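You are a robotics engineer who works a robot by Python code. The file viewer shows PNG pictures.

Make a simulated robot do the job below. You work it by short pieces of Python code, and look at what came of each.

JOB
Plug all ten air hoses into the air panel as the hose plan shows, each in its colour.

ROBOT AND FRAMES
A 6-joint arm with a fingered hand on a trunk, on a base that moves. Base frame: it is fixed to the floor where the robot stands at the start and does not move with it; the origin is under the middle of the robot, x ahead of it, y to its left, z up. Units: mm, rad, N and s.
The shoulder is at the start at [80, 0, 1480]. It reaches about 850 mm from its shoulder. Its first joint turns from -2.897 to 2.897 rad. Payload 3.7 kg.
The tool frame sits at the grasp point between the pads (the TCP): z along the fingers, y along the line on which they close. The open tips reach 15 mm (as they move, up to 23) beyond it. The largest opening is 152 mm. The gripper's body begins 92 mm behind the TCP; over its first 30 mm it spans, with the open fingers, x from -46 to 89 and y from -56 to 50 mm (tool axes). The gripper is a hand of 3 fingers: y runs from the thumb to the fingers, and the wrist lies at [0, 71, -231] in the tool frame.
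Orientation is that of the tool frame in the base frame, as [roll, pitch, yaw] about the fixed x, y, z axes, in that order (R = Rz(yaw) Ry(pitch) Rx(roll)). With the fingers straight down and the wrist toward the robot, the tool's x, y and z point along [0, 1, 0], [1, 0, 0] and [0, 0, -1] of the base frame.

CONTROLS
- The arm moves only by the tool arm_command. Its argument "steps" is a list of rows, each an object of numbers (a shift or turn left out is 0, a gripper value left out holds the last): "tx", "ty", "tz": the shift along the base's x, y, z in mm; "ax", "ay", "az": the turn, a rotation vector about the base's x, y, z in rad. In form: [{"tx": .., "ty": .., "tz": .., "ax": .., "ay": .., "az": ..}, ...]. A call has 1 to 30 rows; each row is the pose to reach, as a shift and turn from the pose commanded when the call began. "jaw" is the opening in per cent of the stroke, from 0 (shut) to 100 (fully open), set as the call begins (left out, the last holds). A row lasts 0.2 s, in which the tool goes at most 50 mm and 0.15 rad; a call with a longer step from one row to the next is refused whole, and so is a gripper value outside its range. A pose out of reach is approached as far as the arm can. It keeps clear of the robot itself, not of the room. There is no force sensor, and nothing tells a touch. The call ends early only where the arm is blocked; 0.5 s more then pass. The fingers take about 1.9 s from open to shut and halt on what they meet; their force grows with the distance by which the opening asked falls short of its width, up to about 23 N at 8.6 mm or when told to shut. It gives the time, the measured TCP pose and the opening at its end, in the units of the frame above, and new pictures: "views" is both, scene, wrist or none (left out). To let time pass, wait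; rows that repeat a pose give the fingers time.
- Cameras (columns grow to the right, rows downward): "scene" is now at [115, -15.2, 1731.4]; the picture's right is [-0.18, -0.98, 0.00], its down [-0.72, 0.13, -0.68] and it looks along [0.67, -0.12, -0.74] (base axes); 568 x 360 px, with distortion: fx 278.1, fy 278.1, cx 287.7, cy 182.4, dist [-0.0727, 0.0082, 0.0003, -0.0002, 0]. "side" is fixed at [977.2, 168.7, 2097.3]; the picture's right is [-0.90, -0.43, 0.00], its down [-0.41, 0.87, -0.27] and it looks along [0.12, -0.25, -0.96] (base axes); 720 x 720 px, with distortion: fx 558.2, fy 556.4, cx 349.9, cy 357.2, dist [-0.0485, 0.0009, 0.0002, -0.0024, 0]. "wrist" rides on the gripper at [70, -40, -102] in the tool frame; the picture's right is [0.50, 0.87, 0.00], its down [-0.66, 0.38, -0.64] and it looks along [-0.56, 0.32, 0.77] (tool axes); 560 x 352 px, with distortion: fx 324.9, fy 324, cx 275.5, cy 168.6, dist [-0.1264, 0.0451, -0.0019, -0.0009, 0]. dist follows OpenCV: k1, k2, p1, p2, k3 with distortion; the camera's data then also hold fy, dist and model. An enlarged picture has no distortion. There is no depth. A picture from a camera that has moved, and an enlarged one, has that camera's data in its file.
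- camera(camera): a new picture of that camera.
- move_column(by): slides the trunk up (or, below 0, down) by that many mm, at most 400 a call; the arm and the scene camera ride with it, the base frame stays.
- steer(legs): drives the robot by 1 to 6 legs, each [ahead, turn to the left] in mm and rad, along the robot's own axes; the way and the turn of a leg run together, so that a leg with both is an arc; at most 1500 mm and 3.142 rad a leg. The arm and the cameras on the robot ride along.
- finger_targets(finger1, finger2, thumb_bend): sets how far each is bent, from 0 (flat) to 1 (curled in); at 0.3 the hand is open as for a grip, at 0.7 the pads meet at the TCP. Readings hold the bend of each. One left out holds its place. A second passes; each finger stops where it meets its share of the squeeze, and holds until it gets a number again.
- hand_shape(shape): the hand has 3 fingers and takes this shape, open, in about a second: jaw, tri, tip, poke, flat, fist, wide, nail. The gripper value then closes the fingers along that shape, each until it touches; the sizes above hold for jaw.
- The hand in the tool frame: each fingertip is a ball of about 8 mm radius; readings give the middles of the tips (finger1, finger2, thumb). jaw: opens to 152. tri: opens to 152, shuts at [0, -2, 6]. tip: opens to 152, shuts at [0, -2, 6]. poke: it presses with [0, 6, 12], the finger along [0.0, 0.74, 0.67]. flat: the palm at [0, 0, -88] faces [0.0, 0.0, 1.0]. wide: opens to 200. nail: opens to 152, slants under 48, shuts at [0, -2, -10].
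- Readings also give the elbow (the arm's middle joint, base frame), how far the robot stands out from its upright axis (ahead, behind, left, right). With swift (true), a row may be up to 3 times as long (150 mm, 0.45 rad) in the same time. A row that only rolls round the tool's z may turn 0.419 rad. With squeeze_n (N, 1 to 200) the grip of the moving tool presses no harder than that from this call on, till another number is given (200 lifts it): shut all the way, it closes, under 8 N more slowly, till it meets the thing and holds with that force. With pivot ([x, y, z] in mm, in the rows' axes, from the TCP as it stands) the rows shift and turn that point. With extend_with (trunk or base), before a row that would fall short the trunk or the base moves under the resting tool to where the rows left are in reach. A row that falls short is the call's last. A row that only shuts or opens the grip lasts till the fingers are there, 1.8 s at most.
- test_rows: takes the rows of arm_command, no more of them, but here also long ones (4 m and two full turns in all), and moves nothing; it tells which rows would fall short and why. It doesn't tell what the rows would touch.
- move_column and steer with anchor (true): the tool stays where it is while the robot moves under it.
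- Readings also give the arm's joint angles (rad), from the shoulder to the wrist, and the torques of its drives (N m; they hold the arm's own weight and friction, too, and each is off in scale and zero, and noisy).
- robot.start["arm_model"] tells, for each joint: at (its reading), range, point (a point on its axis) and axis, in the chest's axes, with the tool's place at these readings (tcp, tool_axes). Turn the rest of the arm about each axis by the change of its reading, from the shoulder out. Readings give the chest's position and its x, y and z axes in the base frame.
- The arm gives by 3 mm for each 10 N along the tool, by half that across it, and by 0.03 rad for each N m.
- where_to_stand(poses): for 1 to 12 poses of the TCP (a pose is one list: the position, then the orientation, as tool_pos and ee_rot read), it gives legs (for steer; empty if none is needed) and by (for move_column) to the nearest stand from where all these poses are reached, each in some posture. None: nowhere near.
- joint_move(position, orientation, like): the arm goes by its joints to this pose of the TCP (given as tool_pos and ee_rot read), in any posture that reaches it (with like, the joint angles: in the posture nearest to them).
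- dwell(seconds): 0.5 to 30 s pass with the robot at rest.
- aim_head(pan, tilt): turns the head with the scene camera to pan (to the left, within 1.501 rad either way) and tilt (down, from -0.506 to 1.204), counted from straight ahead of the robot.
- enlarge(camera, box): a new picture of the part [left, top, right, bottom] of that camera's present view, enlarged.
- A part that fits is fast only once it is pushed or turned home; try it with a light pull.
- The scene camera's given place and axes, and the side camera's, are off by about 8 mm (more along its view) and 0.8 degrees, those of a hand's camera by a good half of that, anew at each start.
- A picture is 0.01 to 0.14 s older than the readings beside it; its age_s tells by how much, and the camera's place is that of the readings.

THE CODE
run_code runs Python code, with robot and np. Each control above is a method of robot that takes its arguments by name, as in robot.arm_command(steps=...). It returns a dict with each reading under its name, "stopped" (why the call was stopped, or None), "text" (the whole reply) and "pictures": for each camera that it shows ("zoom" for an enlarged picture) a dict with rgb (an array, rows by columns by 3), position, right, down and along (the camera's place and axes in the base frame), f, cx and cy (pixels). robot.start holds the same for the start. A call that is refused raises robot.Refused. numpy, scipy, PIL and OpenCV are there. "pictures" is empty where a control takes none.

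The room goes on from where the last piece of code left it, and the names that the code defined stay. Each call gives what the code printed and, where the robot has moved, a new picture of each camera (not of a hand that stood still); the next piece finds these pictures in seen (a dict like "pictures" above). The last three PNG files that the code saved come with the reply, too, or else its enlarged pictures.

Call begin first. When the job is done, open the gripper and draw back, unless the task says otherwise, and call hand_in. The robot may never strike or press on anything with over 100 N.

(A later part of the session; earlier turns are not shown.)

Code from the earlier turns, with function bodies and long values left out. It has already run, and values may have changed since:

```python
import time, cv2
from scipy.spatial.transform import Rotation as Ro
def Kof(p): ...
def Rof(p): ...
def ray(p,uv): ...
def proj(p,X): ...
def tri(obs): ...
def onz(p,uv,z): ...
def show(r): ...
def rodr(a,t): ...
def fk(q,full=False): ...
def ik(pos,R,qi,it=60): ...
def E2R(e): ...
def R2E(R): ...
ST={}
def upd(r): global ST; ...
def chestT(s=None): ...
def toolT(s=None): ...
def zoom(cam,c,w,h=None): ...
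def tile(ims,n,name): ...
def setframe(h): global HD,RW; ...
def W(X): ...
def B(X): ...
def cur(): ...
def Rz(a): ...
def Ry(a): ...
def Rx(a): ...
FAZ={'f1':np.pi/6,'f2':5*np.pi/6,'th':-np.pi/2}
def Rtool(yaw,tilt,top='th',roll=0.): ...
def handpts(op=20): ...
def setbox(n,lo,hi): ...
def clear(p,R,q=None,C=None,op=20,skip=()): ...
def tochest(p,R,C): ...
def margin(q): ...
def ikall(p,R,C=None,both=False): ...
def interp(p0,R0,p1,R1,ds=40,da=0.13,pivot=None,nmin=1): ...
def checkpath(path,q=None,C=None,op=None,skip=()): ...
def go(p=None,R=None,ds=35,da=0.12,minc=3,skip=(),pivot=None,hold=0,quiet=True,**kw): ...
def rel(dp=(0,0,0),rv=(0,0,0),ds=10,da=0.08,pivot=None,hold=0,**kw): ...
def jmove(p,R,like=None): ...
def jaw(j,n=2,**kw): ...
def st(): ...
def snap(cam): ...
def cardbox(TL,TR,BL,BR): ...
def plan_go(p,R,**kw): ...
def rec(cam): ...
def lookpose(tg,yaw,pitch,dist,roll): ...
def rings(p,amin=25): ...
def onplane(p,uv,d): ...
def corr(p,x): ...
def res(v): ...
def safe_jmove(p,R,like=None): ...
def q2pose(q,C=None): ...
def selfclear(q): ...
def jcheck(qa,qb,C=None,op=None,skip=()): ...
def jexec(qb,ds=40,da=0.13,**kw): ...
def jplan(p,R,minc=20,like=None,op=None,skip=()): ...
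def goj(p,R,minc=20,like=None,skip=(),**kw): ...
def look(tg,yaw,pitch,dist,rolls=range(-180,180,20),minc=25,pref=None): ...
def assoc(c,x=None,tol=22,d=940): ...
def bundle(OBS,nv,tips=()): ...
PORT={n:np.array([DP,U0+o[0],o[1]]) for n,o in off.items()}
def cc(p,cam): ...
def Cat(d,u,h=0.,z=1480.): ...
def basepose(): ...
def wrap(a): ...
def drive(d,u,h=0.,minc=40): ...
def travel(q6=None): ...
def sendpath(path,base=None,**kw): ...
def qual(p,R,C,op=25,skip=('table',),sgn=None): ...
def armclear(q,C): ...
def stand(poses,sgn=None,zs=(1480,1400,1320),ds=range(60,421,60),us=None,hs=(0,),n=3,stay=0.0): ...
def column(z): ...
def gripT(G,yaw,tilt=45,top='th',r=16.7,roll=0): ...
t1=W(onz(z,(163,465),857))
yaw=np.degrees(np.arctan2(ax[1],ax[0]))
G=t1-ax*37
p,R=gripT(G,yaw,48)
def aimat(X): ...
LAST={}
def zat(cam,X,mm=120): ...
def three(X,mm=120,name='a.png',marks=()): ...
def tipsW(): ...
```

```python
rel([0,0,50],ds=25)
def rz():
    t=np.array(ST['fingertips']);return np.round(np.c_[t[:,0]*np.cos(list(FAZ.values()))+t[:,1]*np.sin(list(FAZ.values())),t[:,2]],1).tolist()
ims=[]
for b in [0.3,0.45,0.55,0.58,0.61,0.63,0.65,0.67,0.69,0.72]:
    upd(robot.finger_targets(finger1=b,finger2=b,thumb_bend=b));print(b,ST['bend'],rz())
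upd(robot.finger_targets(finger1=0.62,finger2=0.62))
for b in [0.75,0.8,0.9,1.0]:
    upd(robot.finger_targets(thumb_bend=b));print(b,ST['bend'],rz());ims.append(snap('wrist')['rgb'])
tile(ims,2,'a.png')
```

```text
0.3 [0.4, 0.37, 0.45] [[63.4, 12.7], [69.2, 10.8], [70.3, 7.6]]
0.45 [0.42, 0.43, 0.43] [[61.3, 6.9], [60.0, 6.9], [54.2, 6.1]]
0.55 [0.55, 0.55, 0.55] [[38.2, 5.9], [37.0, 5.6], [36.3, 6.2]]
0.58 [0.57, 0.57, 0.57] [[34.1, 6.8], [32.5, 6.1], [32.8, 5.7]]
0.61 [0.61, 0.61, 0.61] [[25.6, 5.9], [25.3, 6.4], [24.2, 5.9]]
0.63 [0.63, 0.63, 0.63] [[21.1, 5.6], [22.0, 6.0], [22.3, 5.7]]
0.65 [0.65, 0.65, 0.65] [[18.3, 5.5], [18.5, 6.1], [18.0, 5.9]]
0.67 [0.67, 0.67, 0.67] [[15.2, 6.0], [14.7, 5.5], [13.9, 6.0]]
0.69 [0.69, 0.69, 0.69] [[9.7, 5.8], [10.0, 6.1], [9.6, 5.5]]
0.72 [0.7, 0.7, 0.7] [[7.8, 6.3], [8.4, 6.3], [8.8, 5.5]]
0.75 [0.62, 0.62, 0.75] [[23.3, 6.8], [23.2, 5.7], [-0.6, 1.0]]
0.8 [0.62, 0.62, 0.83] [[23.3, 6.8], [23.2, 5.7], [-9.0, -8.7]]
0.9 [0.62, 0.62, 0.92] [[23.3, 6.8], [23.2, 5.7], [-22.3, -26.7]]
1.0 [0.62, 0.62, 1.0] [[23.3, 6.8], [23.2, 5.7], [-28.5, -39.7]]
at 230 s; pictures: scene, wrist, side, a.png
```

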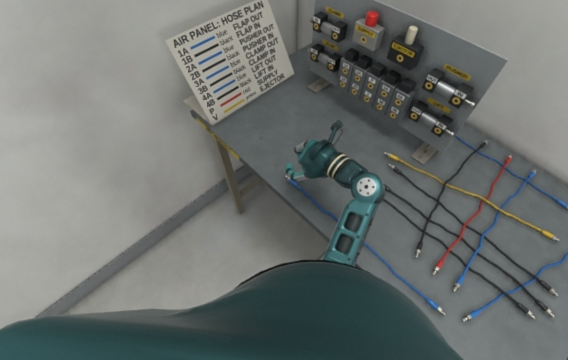

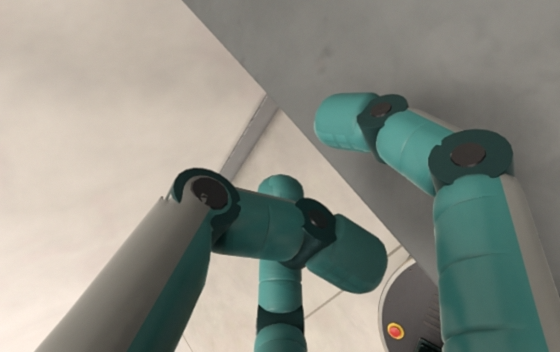

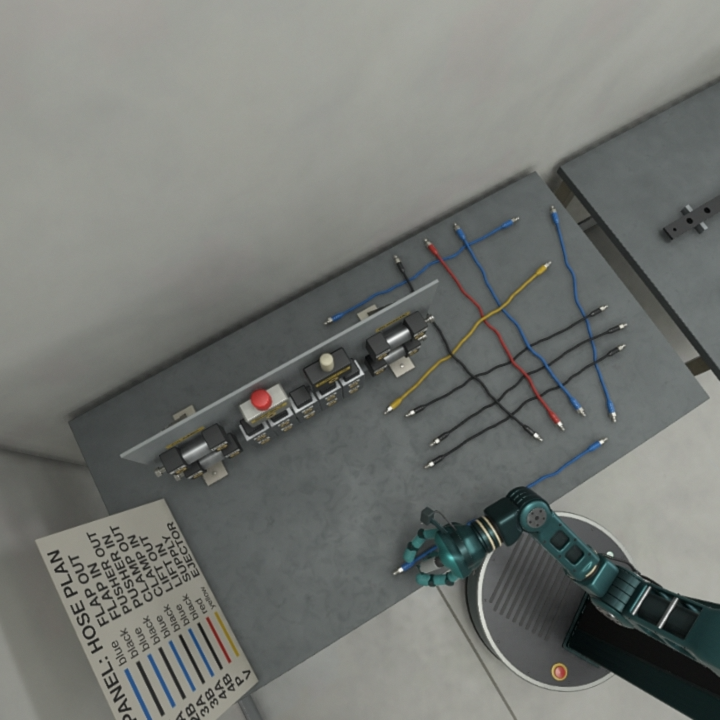

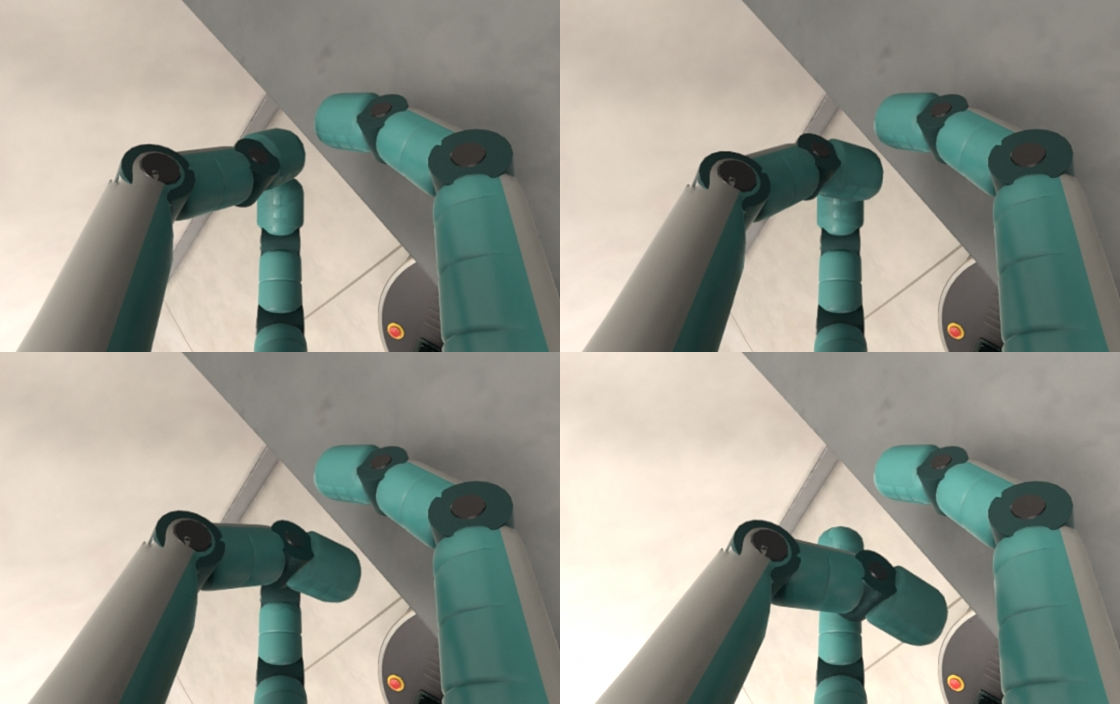

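```python
lib=r'''
def cmask(im,col):
    im=cv2.GaussianBlur(im.astype(np.float32),(0,0),0.7);r,g,b=im[...,0],im[...,1],im[...,2];s=r+g+b+20
    sg=lambda x,w:1/(1+np.exp(-np.clip(x/w,-30,30)))
    teal=sg((g-r)/s-0.045,0.008)*sg((g-b)/s+0.045,0.008)
    if col=='blue':m=sg((b-r)/s-0.12,0.025)*sg((b-g)/s-0.05,0.012)
    elif col=='red':m=sg((r-g)/s-0.16,0.03)*sg(0.1-(g-b)/s,0.02)
    elif col=='yellow':m=sg((g-b)/s-0.13,0.025)*sg((r-b)/s-0.16,0.025)
    else:
        v=(r+g+b)/3;ref=np.percentile(v[teal<0.3],65) if (teal<0.3).sum()>100 else 100
        m=sg(0.66*ref-v,0.05*ref)*sg(0.07-(im.max(2)-im.min(2))/s,0.012)*(1-teal)
    return m.astype(np.float32),teal.astype(np.float32)
from scipy.ndimage import map_coordinates
from scipy.optimize import minimize
def radius(s):return np.interp(s,[0,3,13.6,13.7,22.7,22.8,43,52,80],[2,4,4,7.6,7.6,6.5,6.5,3.6,3.4])
_S=[]
for s_ in np.arange(24,52,1.5):
    r_=radius(s_)
    for o_,w_ in [(0,.4),(r_-0.8,1),(-r_+0.8,1),(r_-2.2,.7),(-r_+2.2,.7),(r_+0.9,-1),(-r_-0.9,-1),(r_+2.4,-.7),(-r_-2.4,-.7)]:_S.append((s_,o_,w_))
for o_ in (-4.5,-3,-1.5,0,1.5,3,4.5):_S+=[(23.6,o_,1.5),(21.8,o_,-1.5),(20,o_,-.7),(25,o_,.7)]
for s_ in (3,7,11,15,18):_S+=[(s_,0,-.5),(s_,2,-.5),(s_,-2,-.5)]
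_S=np.array(_S)
def projT(z,X):
    if 'dist' in z:return proj(z,B(X)).reshape(-1,2)
    Y=(B(X)-z['position'])@np.array([z['right'],z['down'],z['along']]).T
    return Y[:,:2]/Y[:,2:]*z['f']+[z['cx'],z['cy']]
def pscore(z,M,tip,ax):
    v=W(z['position'])-(tip-ax*30);v/=np.linalg.norm(v);l=np.cross(ax,v);l/=np.linalg.norm(l);n=np.cross(l,ax)
    bul=np.sqrt(np.maximum(6.5**2-_S[:,1]**2,0))*((_S[:,0]>19)&(_S[:,0]<25.2)&(np.abs(_S[:,1])<5))
    X=tip-_S[:,:1]*ax+_S[:,1:2]*l+bul[:,None]*n;uv=projT(z,X)
    m=map_coordinates(M[0],uv.T[::-1],order=1,cval=.5);t=map_coordinates(M[1],uv.T[::-1],order=1,cval=1)
    return float(((m*2-1)*(1-t)*_S[:,2]).sum()/np.abs(_S[:,2]).sum())
def dirv(yaw,pitch=0.):
    y,p=np.radians([yaw,pitch]);return np.array([np.cos(y)*np.cos(p),np.sin(y)*np.cos(p),np.sin(p)])
def drawplug(im,z,tip,ax,c=(255,0,255)):
    v=W(z['position'])-(tip-ax*30);l=np.cross(ax,v);l/=np.linalg.norm(l)
    for s in [0,13.6,22.7,43,52]:
        for o in ([0] if s==0 else [-1,1]):
            u=projT(z,np.array([tip-s*ax+o*l*(radius(s+.15))]))[0]
            if np.isfinite(u).all() and np.abs(u).max()<5000:cv2.drawMarker(im,(int(round(u[0])),int(round(u[1]))),c,cv2.MARKER_CROSS,7 if s else 11,1)
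    return im
def fitflat(z,col,tip,yaw,rng=8,yr=20,zc=857.):
    M=cmask(z['rgb'],col);Mb=(cv2.GaussianBlur(M[0],(0,0),z['f']/np.linalg.norm(W(z['position'])-tip)*1.0),M[1])
    c0=np.array(tip,float)-dirv(yaw)*33;c0[2]=zc
    def f(x,M):
        a=dirv(x[2]);return -pscore(z,M,np.array([x[0],x[1],zc])+a*33,a)
    st_=max(2.5,rng/6)
    g=sorted([(f(x,Mb),x) for x in [(c0[0]+i,c0[1]+j,yaw+k) for i in np.arange(-rng,rng+.1,st_) for j in np.arange(-rng,rng+.1,st_) for k in np.arange(-yr,yr+.1,10)]],key=lambda t:t[0])[:4]
    rs=[minimize(f,x,args=(M,),method='Nelder-Mead',options=dict(initial_simplex=np.array(x)+np.r_[np.zeros((1,3)),np.diag([1.5,1.5,4])],xatol=.03,fatol=1e-4)) for _,x in g]
    r=min(rs,key=lambda r:r.fun);x=r.x
    return np.array([x[0],x[1],zc])+dirv(x[2])*33,float(x[2]),round(-r.fun,2)
'''
open('lib7.py','w').write(lib);exec(lib)
upd(robot.hand_shape(shape='jaw'));jaw(20,n=4)
go(p+[0,0,22],R,ds=20)
zs=three(G)
for z in zs:print(fitflat(z,'blue',t1,yaw))
tp,yw,sc=fitflat(zs[0],'blue',t1,yaw)
tile([drawplug(z['rgb'].copy(),z,tp,dirv(yw)) for z in zs[:2]],2,'a.png')
```

```text
(array([581.374, 668.275, 857.   ]), 89.50959423390687, np.float64(0.79))
(array([583.872, 669.802, 857.   ]), 88.42104793990399, np.float64(0.75))
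(array([582.637, 671.128, 857.   ]), 89.67674452170112, np.float64(0.45))
at 235 s; pictures: scene, wrist, side, a.png
```

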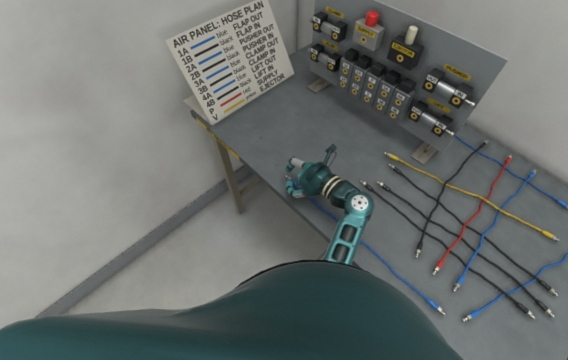

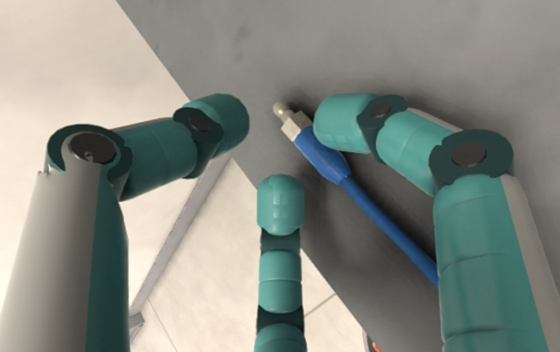

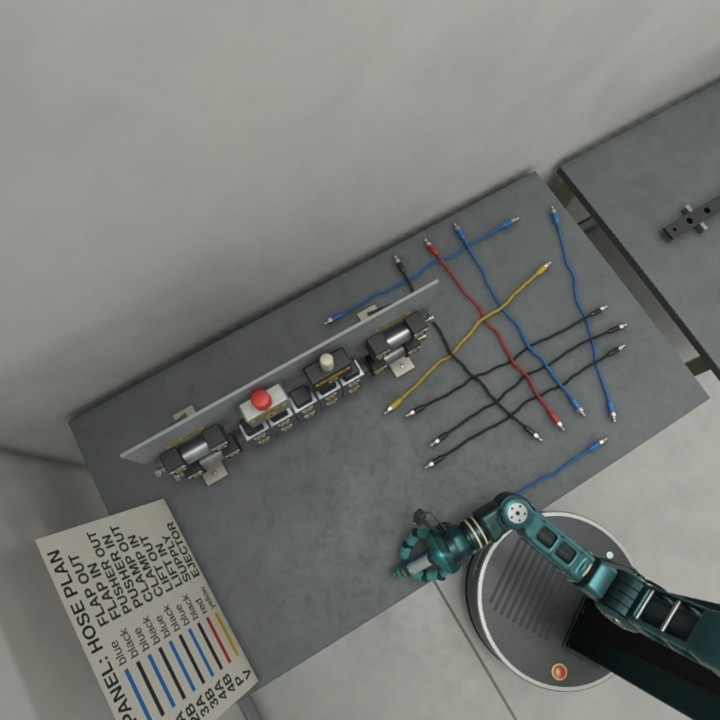

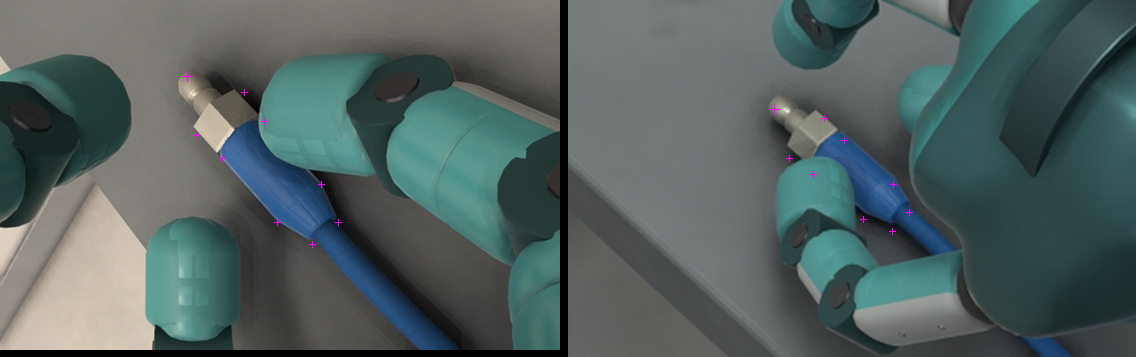

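```python
def settle(p,R,tol=0.6,n=3,**kw):
    for i in range(n):
        p0,R0=cur()
        if np.linalg.norm(p-p0)<tol and np.linalg.norm(Ro.from_matrix(R@R0.T).as_rotvec())<0.006:break
        sendpath(interp(p0,R0,p,R,5,0.03)+[(p,R)],**kw)
tp=np.array([582,669.5,857]);yw=89.3
G=tp-dirv(yw)*37;G[2]=860
pg,Rg=gripT(G,yw,48,r=20.5)
jaw(16.5)
go(pg+[0,0,8],Rg,ds=8,skip=('table',));settle(pg+[0,0,8],Rg)
rel(pg-cur()[0],ds=4,hold=1);print(tipsW(),ST['joint torques'])
rel([0,0,-1],hold=3,jaw=6);st();print(tipsW(),ST['joint torques'],rz())
three(G,name='a.png')
rel([0,0,10],ds=3);st();print(rz())
rel([0,0,40],ds=8);st();print(rz())
three(tipsW()[:2].mean(0),name='b.png');
```

```text
[[599.452 633.288 860.478]
 [563.765 634.308 860.289]
 [582.447 654.178 884.004]] [-0.39, 9.68, 0.07, 5.52, 1.04, 0.11, -0.12]
t 240.8 p [581.064 634.409 870.5  ] z [ 0.011  0.744 -0.668] q [ 0.157  0.154  0.     1.497  1.504 -1.192  1.667] op 13.4 tips [[10.5, 6.1, 4.6], [-10.7, 6.5, 4.5], [0.2, -4.2, -0.2]] base [ 180.866  250.642 1318.4  ] 0.526
[[591.562 633.618 862.898]
 [570.359 633.562 862.646]
 [581.296 637.062 873.76 ]] [-0.01, 8.82, -0.23, 5.82, 0.92, 0.07, -0.04] [[12.1, 4.6], [12.5, 4.5], [4.2, -0.2]]
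t 242.1 p [580.838 635.462 880.9  ] z [ 0.011  0.744 -0.668] q [ 0.157  0.155  0.     1.534  1.489 -1.196  1.709] op 13.2 tips [[10.1, 5.9, 4.1], [-10.1, 6.3, 4.5], [0.1, -4.0, 1.1]] base [ 180.949  250.698 1318.4  ] 0.526
[[11.7, 4.1], [11.9, 4.5], [4.0, 1.1]]
t 243.9 p [579.505 636.012 920.5  ] z [ 0.011  0.744 -0.668] q [ 0.157  0.159  0.     1.677  1.431 -1.211  1.866] op 13.5 tips [[10.4, 5.8, 5.1], [-10.1, 6.3, 4.5], [0.5, -5.8, 1.3]] base [ 180.949  250.698 1318.4  ] 0.526
[[11.9, 5.1], [11.9, 4.5], [5.8, 1.3]]
at 244 s; pictures: scene, wrist, side, a.png, b.png
```

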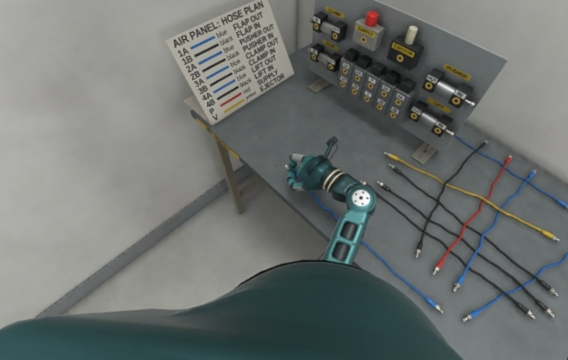

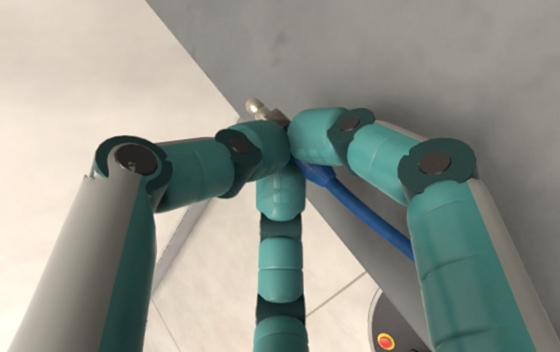

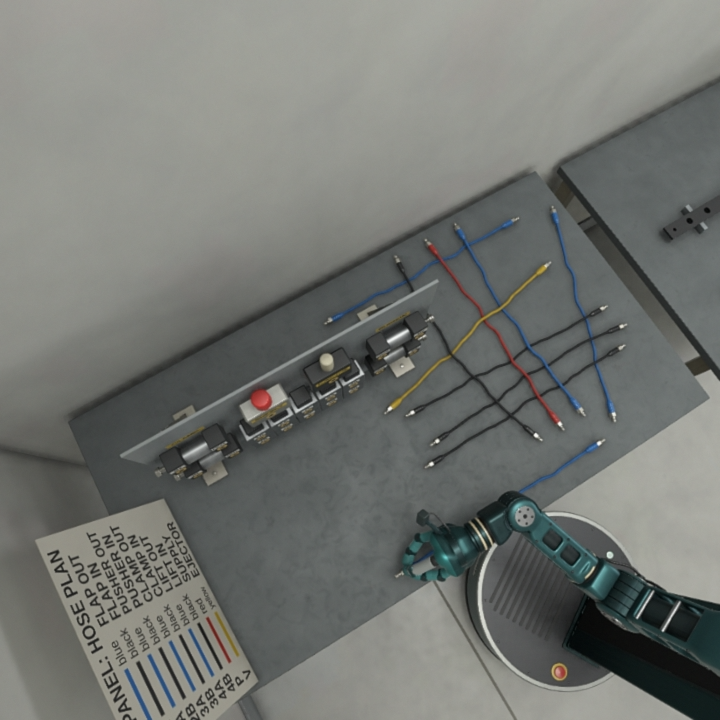

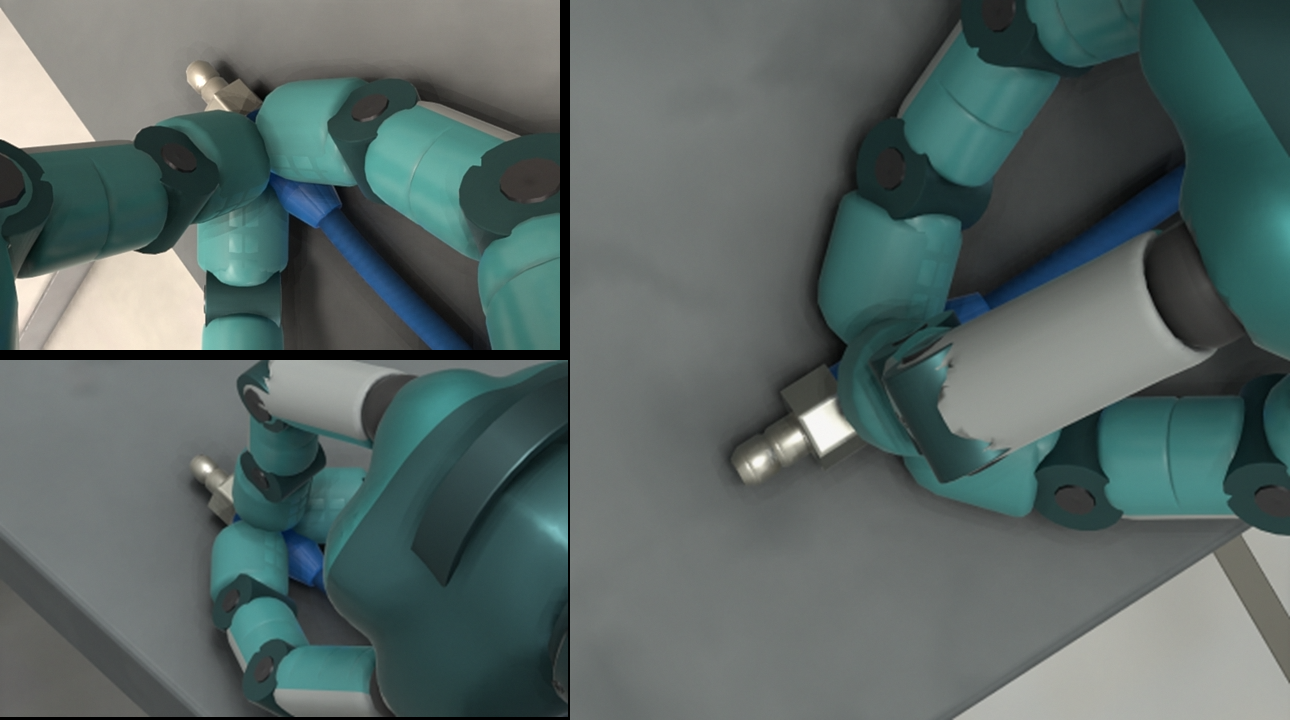

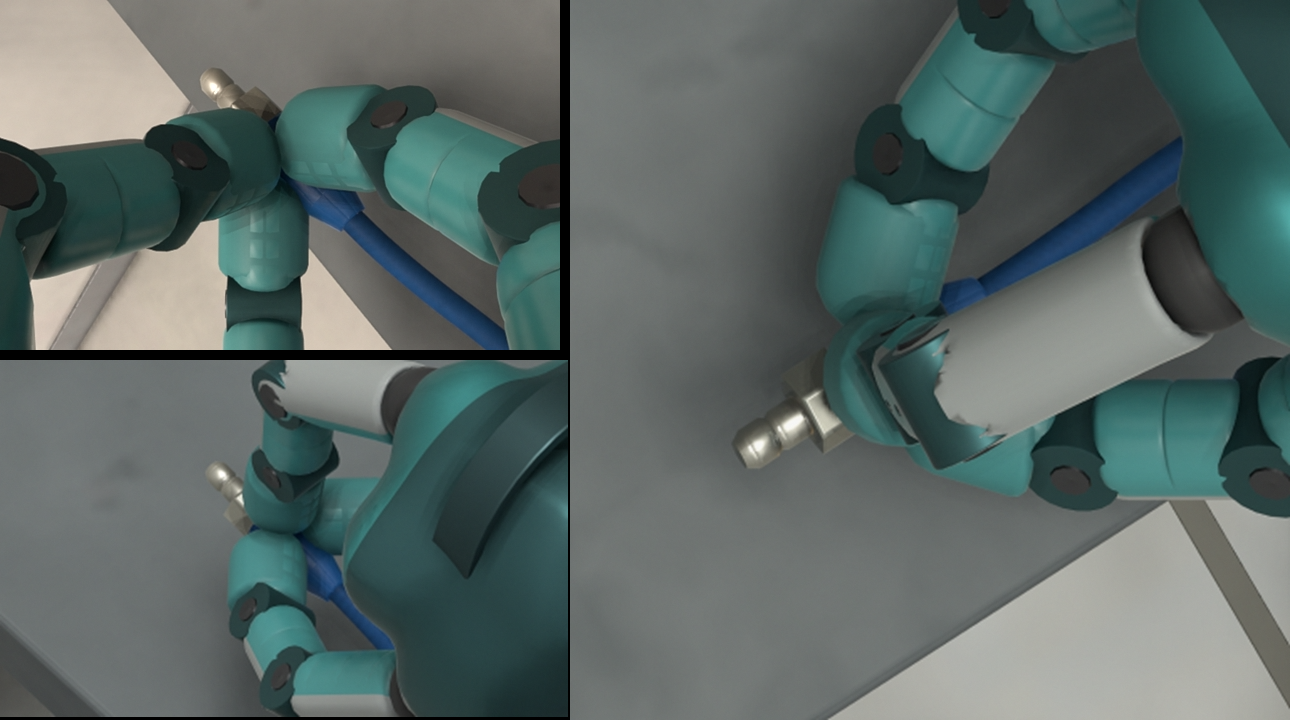

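```python
def triT(**k):
    X,e=tri([(LAST[c],uv) for c,uv in k.items()]);return W(X),e
a,e1=triT(wrist=(208,73),scene=(213,105),side=(171,451));b,e2=triT(wrist=(352,222),scene=(335,228),side=(412,289))
print(a,e1,b,e2,np.linalg.norm(a-b));ax=(a-b)/np.linalg.norm(a-b);print(np.degrees([np.arctan2(ax[1],ax[0]),np.arcsin(ax[2])]))
for t in tipsW():
    s_=(a-t)@ax;o=t-(a-s_*ax);print(round(s_,1),o,np.linalg.norm(o))
p0,R0=cur();print(R0.T@(a-p0),R0.T@ax)
upd(robot.dwell(seconds=5));st()
three(tipsW()[:2].mean(0),name='b.png',marks=[a,b]);
```

```text
[582.559 669.453 911.166] [1.2, 0.8, 1.0] [582.186 619.229 904.617] [1.6, 0.3, 1.4] 50.65083300041195
[89.574  7.429]
33.1 [ 7.596 -0.826  5.903] 9.655062052651513
33.8 [-12.908  -0.686   5.995] 14.248795454228306
26.7 [-2.295 -2.101 16.24 ] 16.535639017650855
[  2.594 -15.406  31.155] [-0.006 -0.758  0.652]
t 248.9 p [579.505 636.012 920.3  ] z [ 0.013  0.744 -0.668] q [ 0.157  0.159  0.     1.677  1.433 -1.211  1.866] op 12.6 tips [[9.1, 6.1, 3.8], [-10.1, 6.3, 4.5], [0.7, -4.9, 0.9]] base [ 180.949  250.698 1318.4  ] 0.526
at 249 s; pictures: scene, wrist, side, b.png
```

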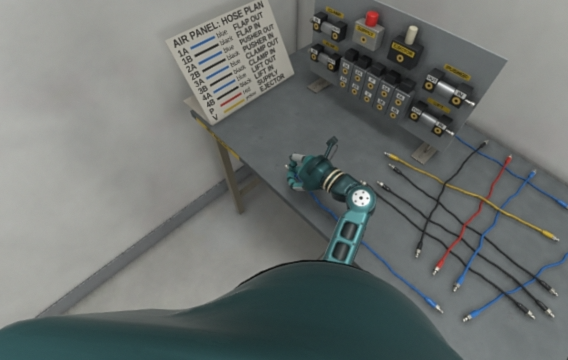

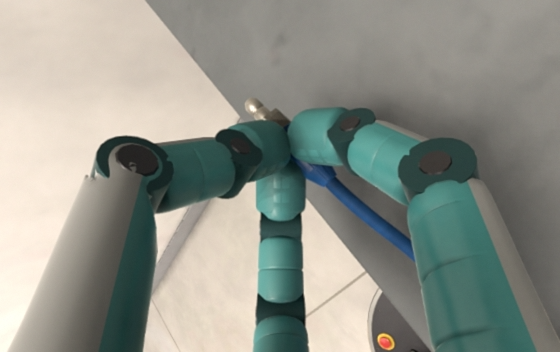

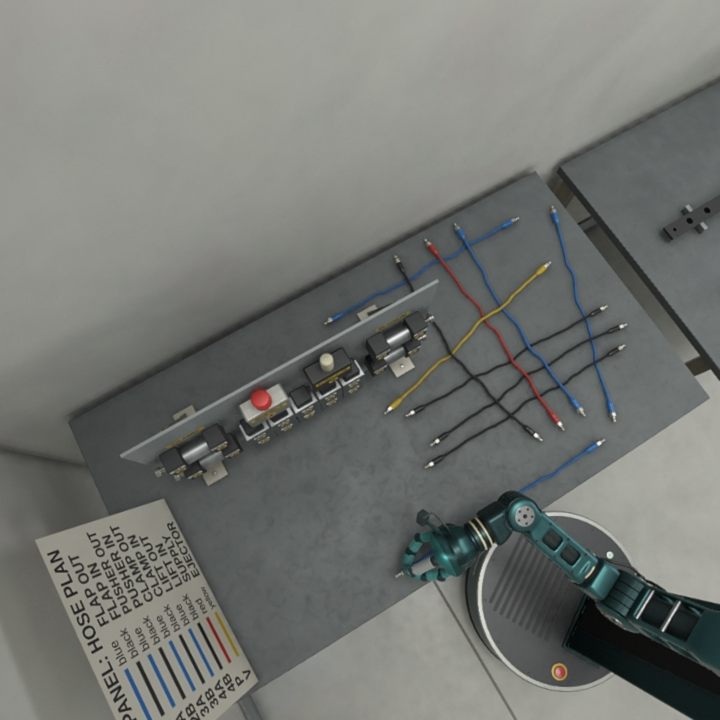

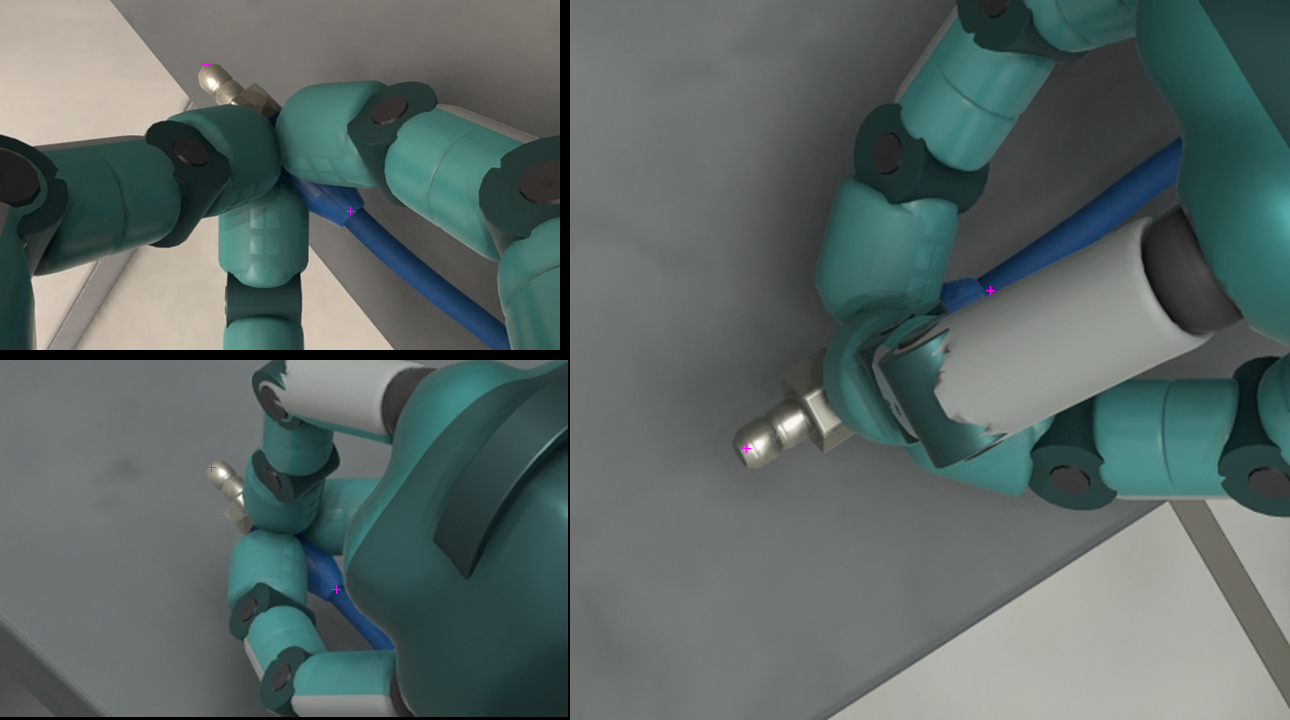

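```python
TIPT=np.array([0.5,-15.4,31.2]);AXT=np.array([0,-0.758,0.652]);AXT/=np.linalg.norm(AXT)
def inspose(port,gap,roll=0.,tipT=None,axT=None):
    tipT=TIPT if tipT is None else tipT;axT=AXT if axT is None else axT
    x=np.array([1.,0,0])-axT*axT[0];x/=np.linalg.norm(x)
    Mt=np.c_[axT,x,np.cross(axT,x)];a=np.array([1.,0,0]);b=np.array([0,-1.,0]);Mw=np.c_[a,b,np.cross(a,b)]
    R=Rx(np.radians(roll))@Mw@Mt.T
    return PORT[port]-[gap,0,0]-R@tipT,R
print(Rtool(0,41),inspose('LIFT_OUT',20))
for o in stand([inspose('LIFT_OUT',80),inspose('LIFT_OUT',-14)],sgn=1,hs=(90,),ds=(260,300,340),n=6):print(o[1:])
for port in ['4B','PUSH_IN','EJ','1B','FLAP_IN','CLAMP_IN']:
  for sg in (1,-1):
    o=stand([inspose(port,80),inspose(port,-14)],sgn=sg,hs=(90,),ds=(300,),n=2);print(port,sg,[x[1:3] for x in o])
```

```text
[[ 0.    -0.755  0.656]
 [-1.    -0.     0.   ]
 [ 0.    -0.656 -0.755]] (array([ 891.043,  494.306, 1008.611]), array([[ 0.   , -0.758,  0.652],
       [-1.   ,  0.   ,  0.   ],
       [ 0.   , -0.652, -0.758]]))
(0.45, (300, 614, 90, 1400), [array([ 2.12 ,  0.272,  0.   ,  1.648,  0.864, -0.744,  2.332]), array([ 2.014,  0.529,  0.   ,  1.228,  0.917, -0.563,  2.23 ])])
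(0.45, (300, 674, 90, 1320), [array([ 2.242,  0.444,  0.   ,  1.692,  0.84 , -0.969,  2.45 ]), array([ 2.124,  0.667,  0.   ,  1.28 ,  0.846, -0.765,  2.359])])
(0.45, (340, 614, 90, 1400), [array([ 2.179,  0.177,  0.   ,  1.784,  0.89 , -0.813,  2.326]), array([ 2.054,  0.412,  0.   ,  1.428,  0.868, -0.645,  2.301])])
(0.45, (340, 674, 90, 1320), [array([ 2.307,  0.364,  0.   ,  1.828,  0.872, -1.046,  2.459]), array([ 2.17 ,  0.564,  0.   ,  1.475,  0.826, -0.858,  2.414])])
(0.45, (340, 674, 90, 1400), [array([ 2.307,  0.284,  0.   ,  1.631,  1.029, -0.884,  2.184]), array([ 2.17 ,  0.513,  0.   ,  1.258,  1.049, -0.697,  2.104])])
(0.45, (340, 734, 90, 1320), [array([ 2.41 ,  0.476,  0.   ,  1.635,  0.994, -1.068,  2.325]), array([ 2.269,  0.676,  0.   ,  1.263,  0.983, -0.867,  2.236])])
4B 1 [(0.45, (300, 675, 90, 1320)), (np.float64(0.43), (300, 735, 90, 1320))]
4B -1 [(0.45, (300, 255, 90, 1320)), (0.42, (300, 315, 90, 1320))]
PUSH_IN 1 [(0.45, (300, 534, 90, 1480)), (0.45, (300, 594, 90, 1400))]
PUSH_IN -1 [(0.45, (300, 114, 90, 1480)), (0.45, (300, 54, 90, 1400))]
EJ 1 [(0.45, (300, 717, 90, 1480)), (0.45, (300, 777, 90, 1480))]
EJ -1 [(0.45, (300, 297, 90, 1480)), (0.44, (300, 237, 90, 1400))]
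1B 1 [(0.36, (300, 823, 90, 1320)), (np.float64(0.33), (300, 823, 90, 1400))]
1B -1 [(0.45, (300, 463, 90, 1320)), (0.42, (300, 523, 90, 1320))]
FLAP_IN 1 [(0.08, (300, 844, 90, 1480))]
FLAP_IN -1 [(0.45, (300, 544, 90, 1320)), (0.45, (300, 604, 90, 1320))]
CLAMP_IN 1 []
CLAMP_IN -1 [(0.45, (300, 544, 90, 1400)), (0.45, (300, 604, 90, 1480))]
at 249 s; pictures: none, as the robot has not moved
```

```python
lib=r'''
def anch(legs,z=None,minm=0.05):
    b,h=basepose();x=b[:2].copy();q=np.array(ST['joint angles']);p,R=cur();m=9
    for L,t in legs:
        n=int(abs(L)/20+abs(t)/0.08)+1
        for i in range(n):
            h+=t/n/2;x+=L/n*np.array([np.cos(h),np.sin(h)]);h+=t/n/2
            C=Cat(x[0],x[1],np.degrees(h),b[2]);c=checkpath([(p,R)],q,C,skip=('table','parts'))
            if not c['ok'] or c['margin']<minm or armclear(c['q'],C)<10:raise RuntimeError(f'anchor check {x} {h} {c}')
            q=c['q']
    r=upd(robot.steer(legs=[[float(a),float(b)] for a,b in legs],anchor=True))
    if r['stopped']:print('!!',r['stopped'])
    b,h=basepose();print('base',np.round(b),round(np.degrees(h),1),'moved',np.round(cur()[0]-p,1))
'''
open('lib8.py','w').write(lib);exec(lib)
go([600,636,960],ds=15)
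go([720,620,1000],Rtool(65,45),ds=15,da=0.06)
anch([[139,0],[0,np.radians(60)]]);st()
go([760,560,1010],Rtool(35,42),ds=15,da=0.06);st()
aimat([850,500,950])
```

```text
base [ 300.  319. 1319.] 90.1 moved [-3.2 -1.   0.2]
t 265.2 p [718.627 619.722 998.9  ] z [ 0.293  0.645 -0.706] q [ 1.489  0.188  0.     1.991  1.19  -1.215  2.271] op 12.2 tips [[10.4, 6.6, 4.8], [-10.1, 6.3, 4.5], [0.2, -7.2, 2.0]] base [ 300.414  318.903 1318.8  ] 1.571
t 267.5 p [ 761.463  560.797 1009.1  ] z [ 0.548  0.385 -0.742] q [ 1.424  0.126  0.     2.178  0.565 -0.967  2.728] op 13.3 tips [[10.4, 6.6, 4.8], [-10.1, 6.3, 4.5], [0.7, -4.3, 0.8]] base [ 300.331  318.848 1318.8  ] 1.571
at 270 s; pictures: scene, wrist, side
```

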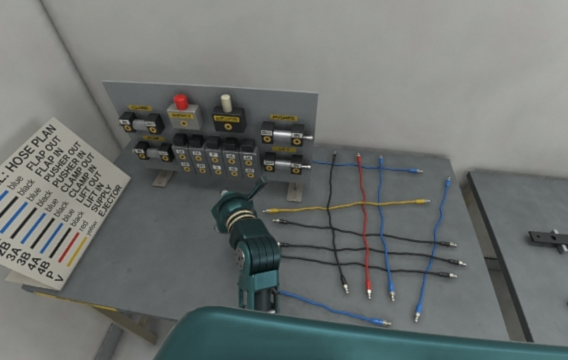

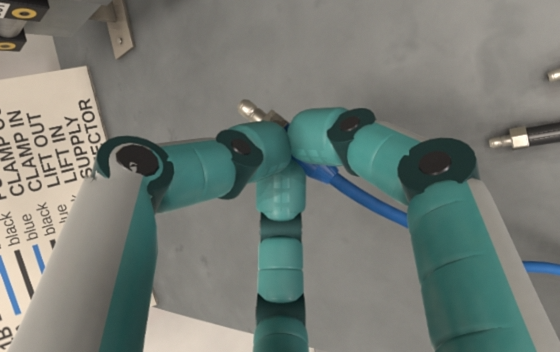

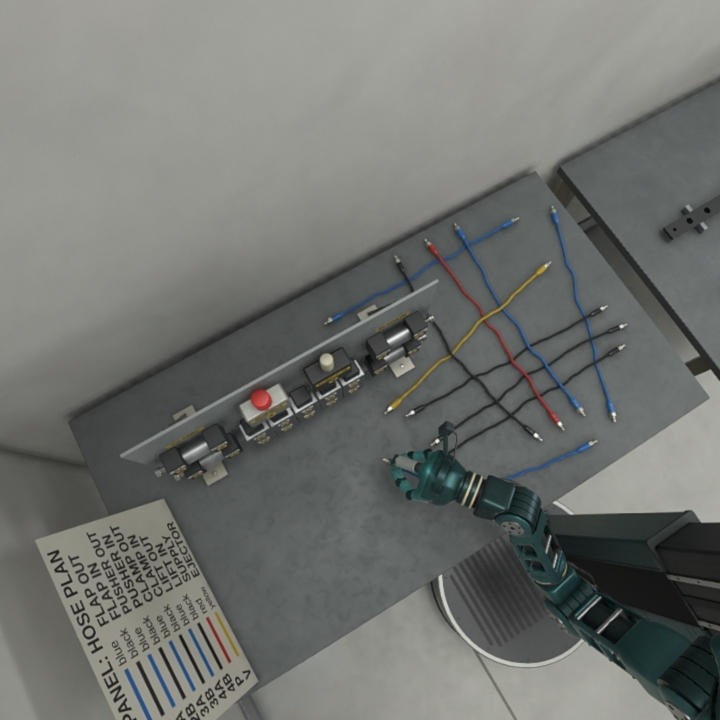

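```python
anch([[150,0]])
go([800,520,1010],Rtool(10,42),ds=15,da=0.06)
anch([[150,0]])
column(1380)
pi_,Ri=inspose('LIFT_OUT',40)
go(pi_,Ri,ds=10,da=0.05);st()
aimat(PORT['LIFT_OUT'])
three(PORT['LIFT_OUT']-[45,0,0],mm=150,marks=[PORT['LIFT_OUT'],pi_+Ri@TIPT]);
```

```text
base [ 299.  468. 1319.] 90.1 moved [ 0.3 -0.8  0. ]
base [ 300.  617. 1319.] 90.1 moved [ 0.1 -0.4 -1. ]
t 284.6 p [ 872.53   493.376 1008.4  ] z [ 0.659 -0.008 -0.752] q [ 2.077  0.393  0.     1.536  0.815 -0.71   2.377] op 13.0 tips [[10.4, 6.6, 4.8], [-10.1, 6.3, 4.5], [-0.8, -4.5, 0.3]] base [ 299.807  617.138 1379.9  ] 1.572
at 286 s; pictures: scene, wrist, side, a.png
```

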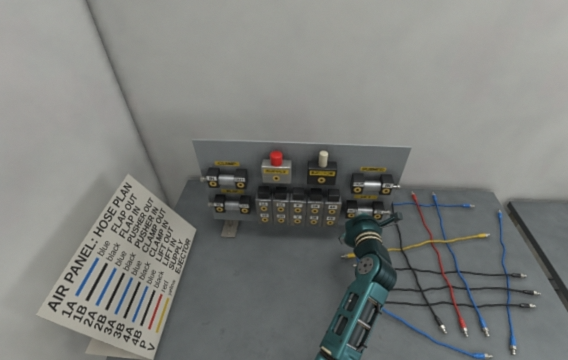

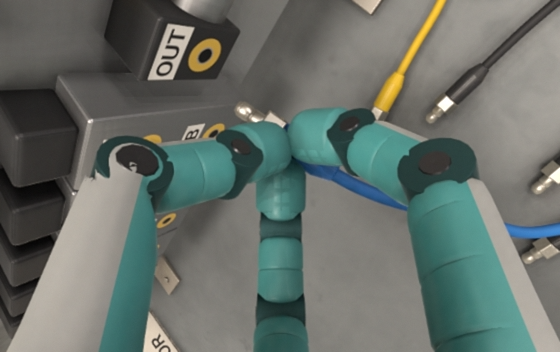

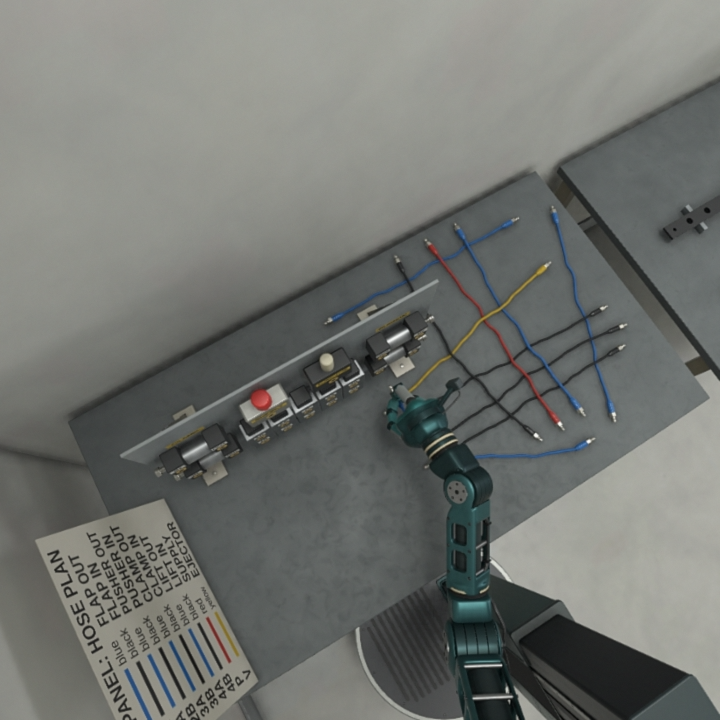

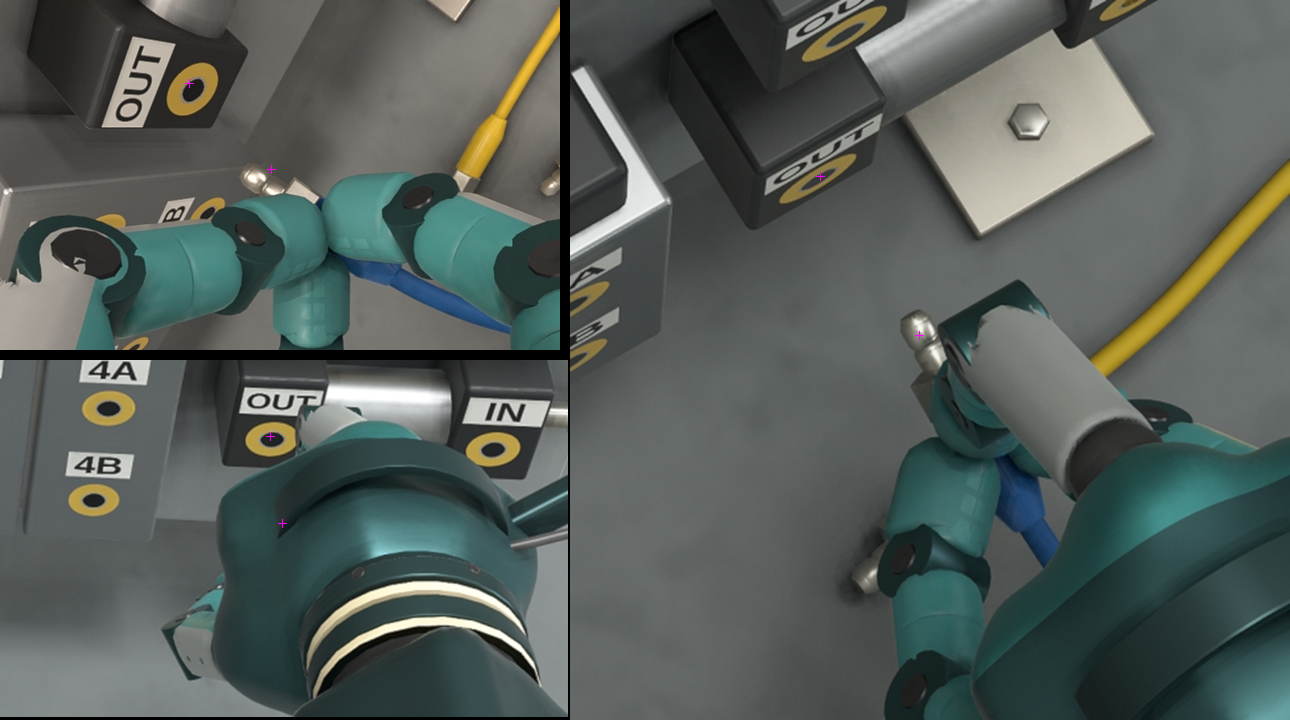

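```python
def yp(ax):return np.round(np.degrees([np.arctan2(ax[1],ax[0]),np.arcsin(ax[2]/np.linalg.norm(ax))]),1)
a,e1=triT(wrist=(244,171),side=(342,314));b,e2=triT(wrist=(392,277),side=(466,527))
print(a,e1,b,e2,np.linalg.norm(a-b));ax=(a-b)/np.linalg.norm(a-b);print(yp(ax))
pp,e=triT(wrist=(193,89),side=(247,180));print(pp-PORT['LIFT_OUT'],e)
for t in tipsW():
    s_=(a-t)@ax;o=t-(a-s_*ax);print(round(s_,1),o,np.linalg.norm(o))
p0,R0=cur();print(R0.T@(a-p0),R0.T@ax)
z=zat('wrist',PORT['LIFT_OUT'],45)
```

```text
[ 905.395  494.782 1004.568] [0.9, 0.9] [856.826 493.059 989.641] [0.2, 0.2] 50.83990098563566
[ 2.  17.1]
[-0.399  1.081 -1.536] [0.4, 0.4]
35.1 [ -1.543 -10.371   6.216] 12.189117895768762
34.1 [-2.284 10.099  6.265] 12.102040525184577
26.3 [-4.416  0.557 14.303] 14.979928651353921
[ -1.337 -22.42   24.734] [-0.038 -0.912  0.409]
at 286 s; pictures: 276_zoom.png
```

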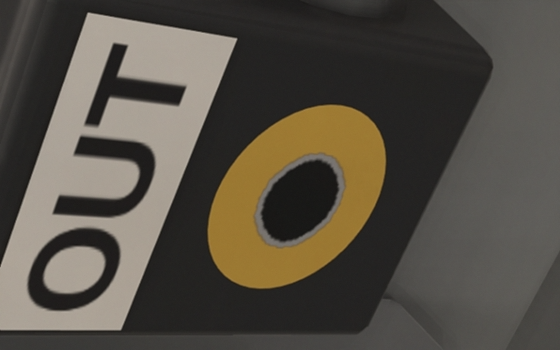

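```python
rel([-15,0,0],rv=[0,np.radians(17),0],pivot=R0.T@(a-p0),ds=5,da=0.03,hold=3);st()
p1,R1=cur();a1=p1+R1@(R0.T@(a-p0));b1=p1+R1@(R0.T@(b-p0))
three((a1+b1)/2,mm=110,marks=[a1,b1]);
```

```text
t 288.4 p [ 857.996  493.852 1019.2  ] z [ 0.406 -0.003 -0.914] q [ 2.039  0.536  0.     1.545  0.48  -1.063  2.676] op 13.4 tips [[10.4, 6.6, 4.8], [-10.1, 6.3, 4.5], [-0.8, -4.5, 0.3]] base [ 299.724  617.082 1379.9  ] 1.572
at 288 s; pictures: scene, wrist, side, a.png
```

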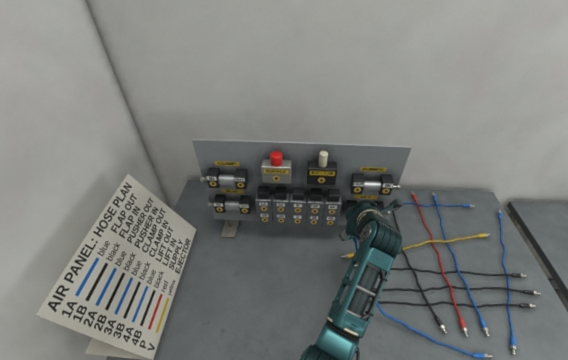

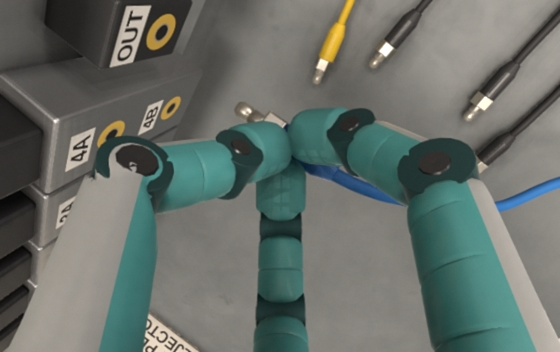

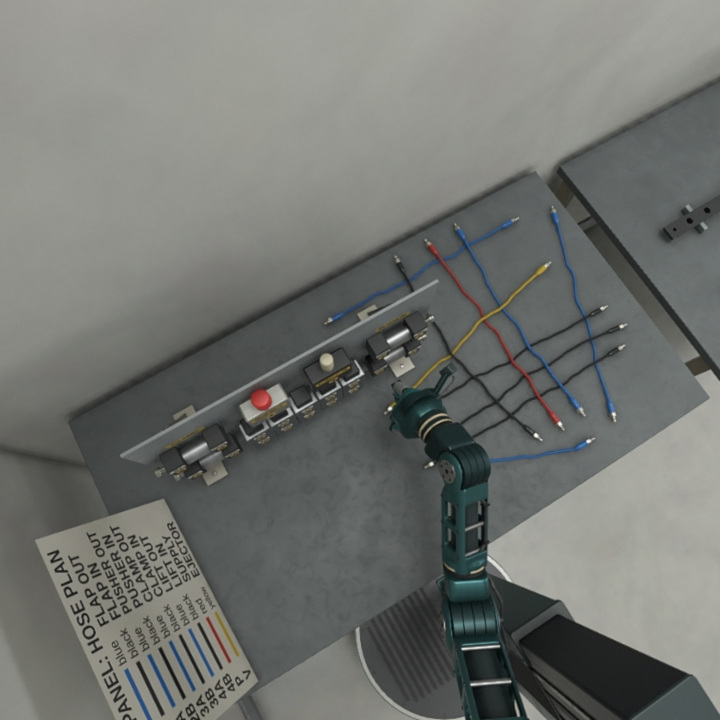

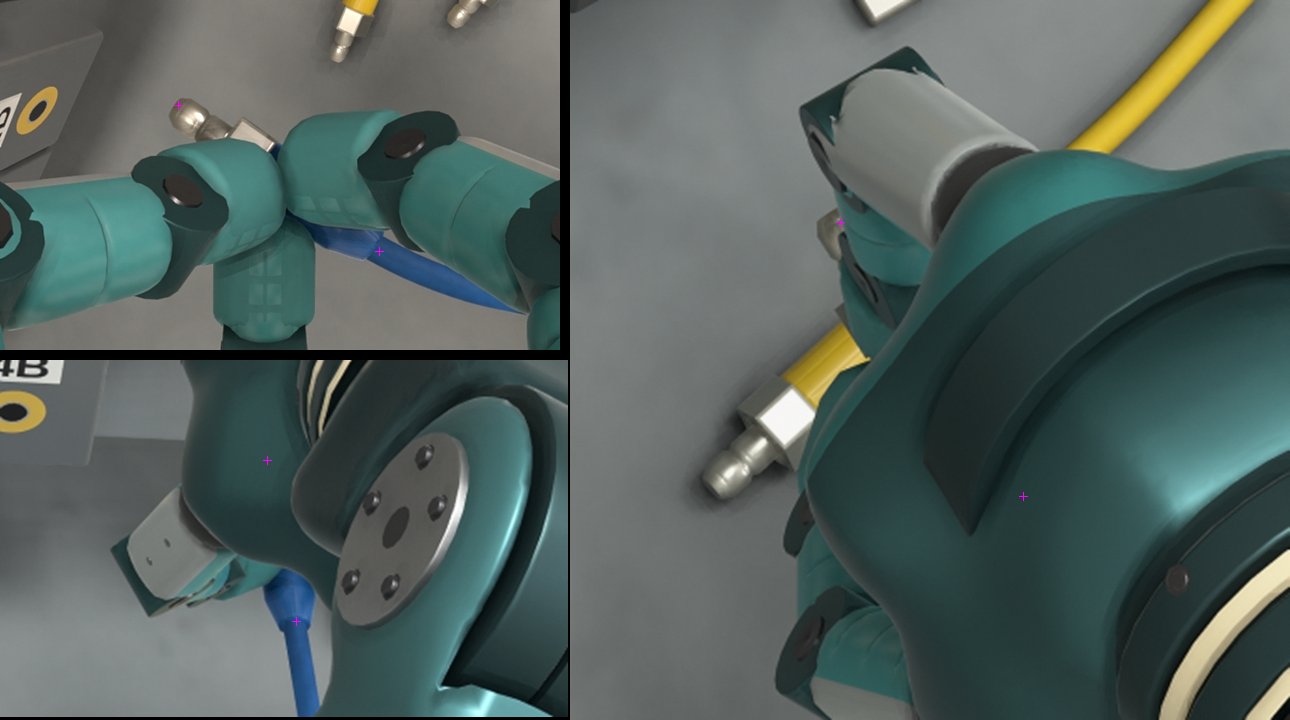

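```python
print(ST['bend'])
ims=[]
for b_ in (0.80,0.88):
    upd(robot.finger_targets(thumb_bend=b_));print(ST['bend'],rz(),ST['opening']);ims.append(zat('wrist',(a1+b1)/2,110)['rgb'])
upd(robot.dwell(seconds=3))
three((a1+b1)/2,mm=110,marks=[a1,b1]);tile(ims,2,'b.png')
```

```text
[0.69, 0.69, 0.68]
[0.7, 0.7, 0.72] [[11.7, 3.8], [11.9, 4.5], [-0.4, -0.2]] 0.0
[0.7, 0.7, 0.73] [[11.7, 3.8], [11.9, 4.5], [-1.4, -0.9]] 0.0
at 295 s; pictures: scene, wrist, side, a.png, b.png
```

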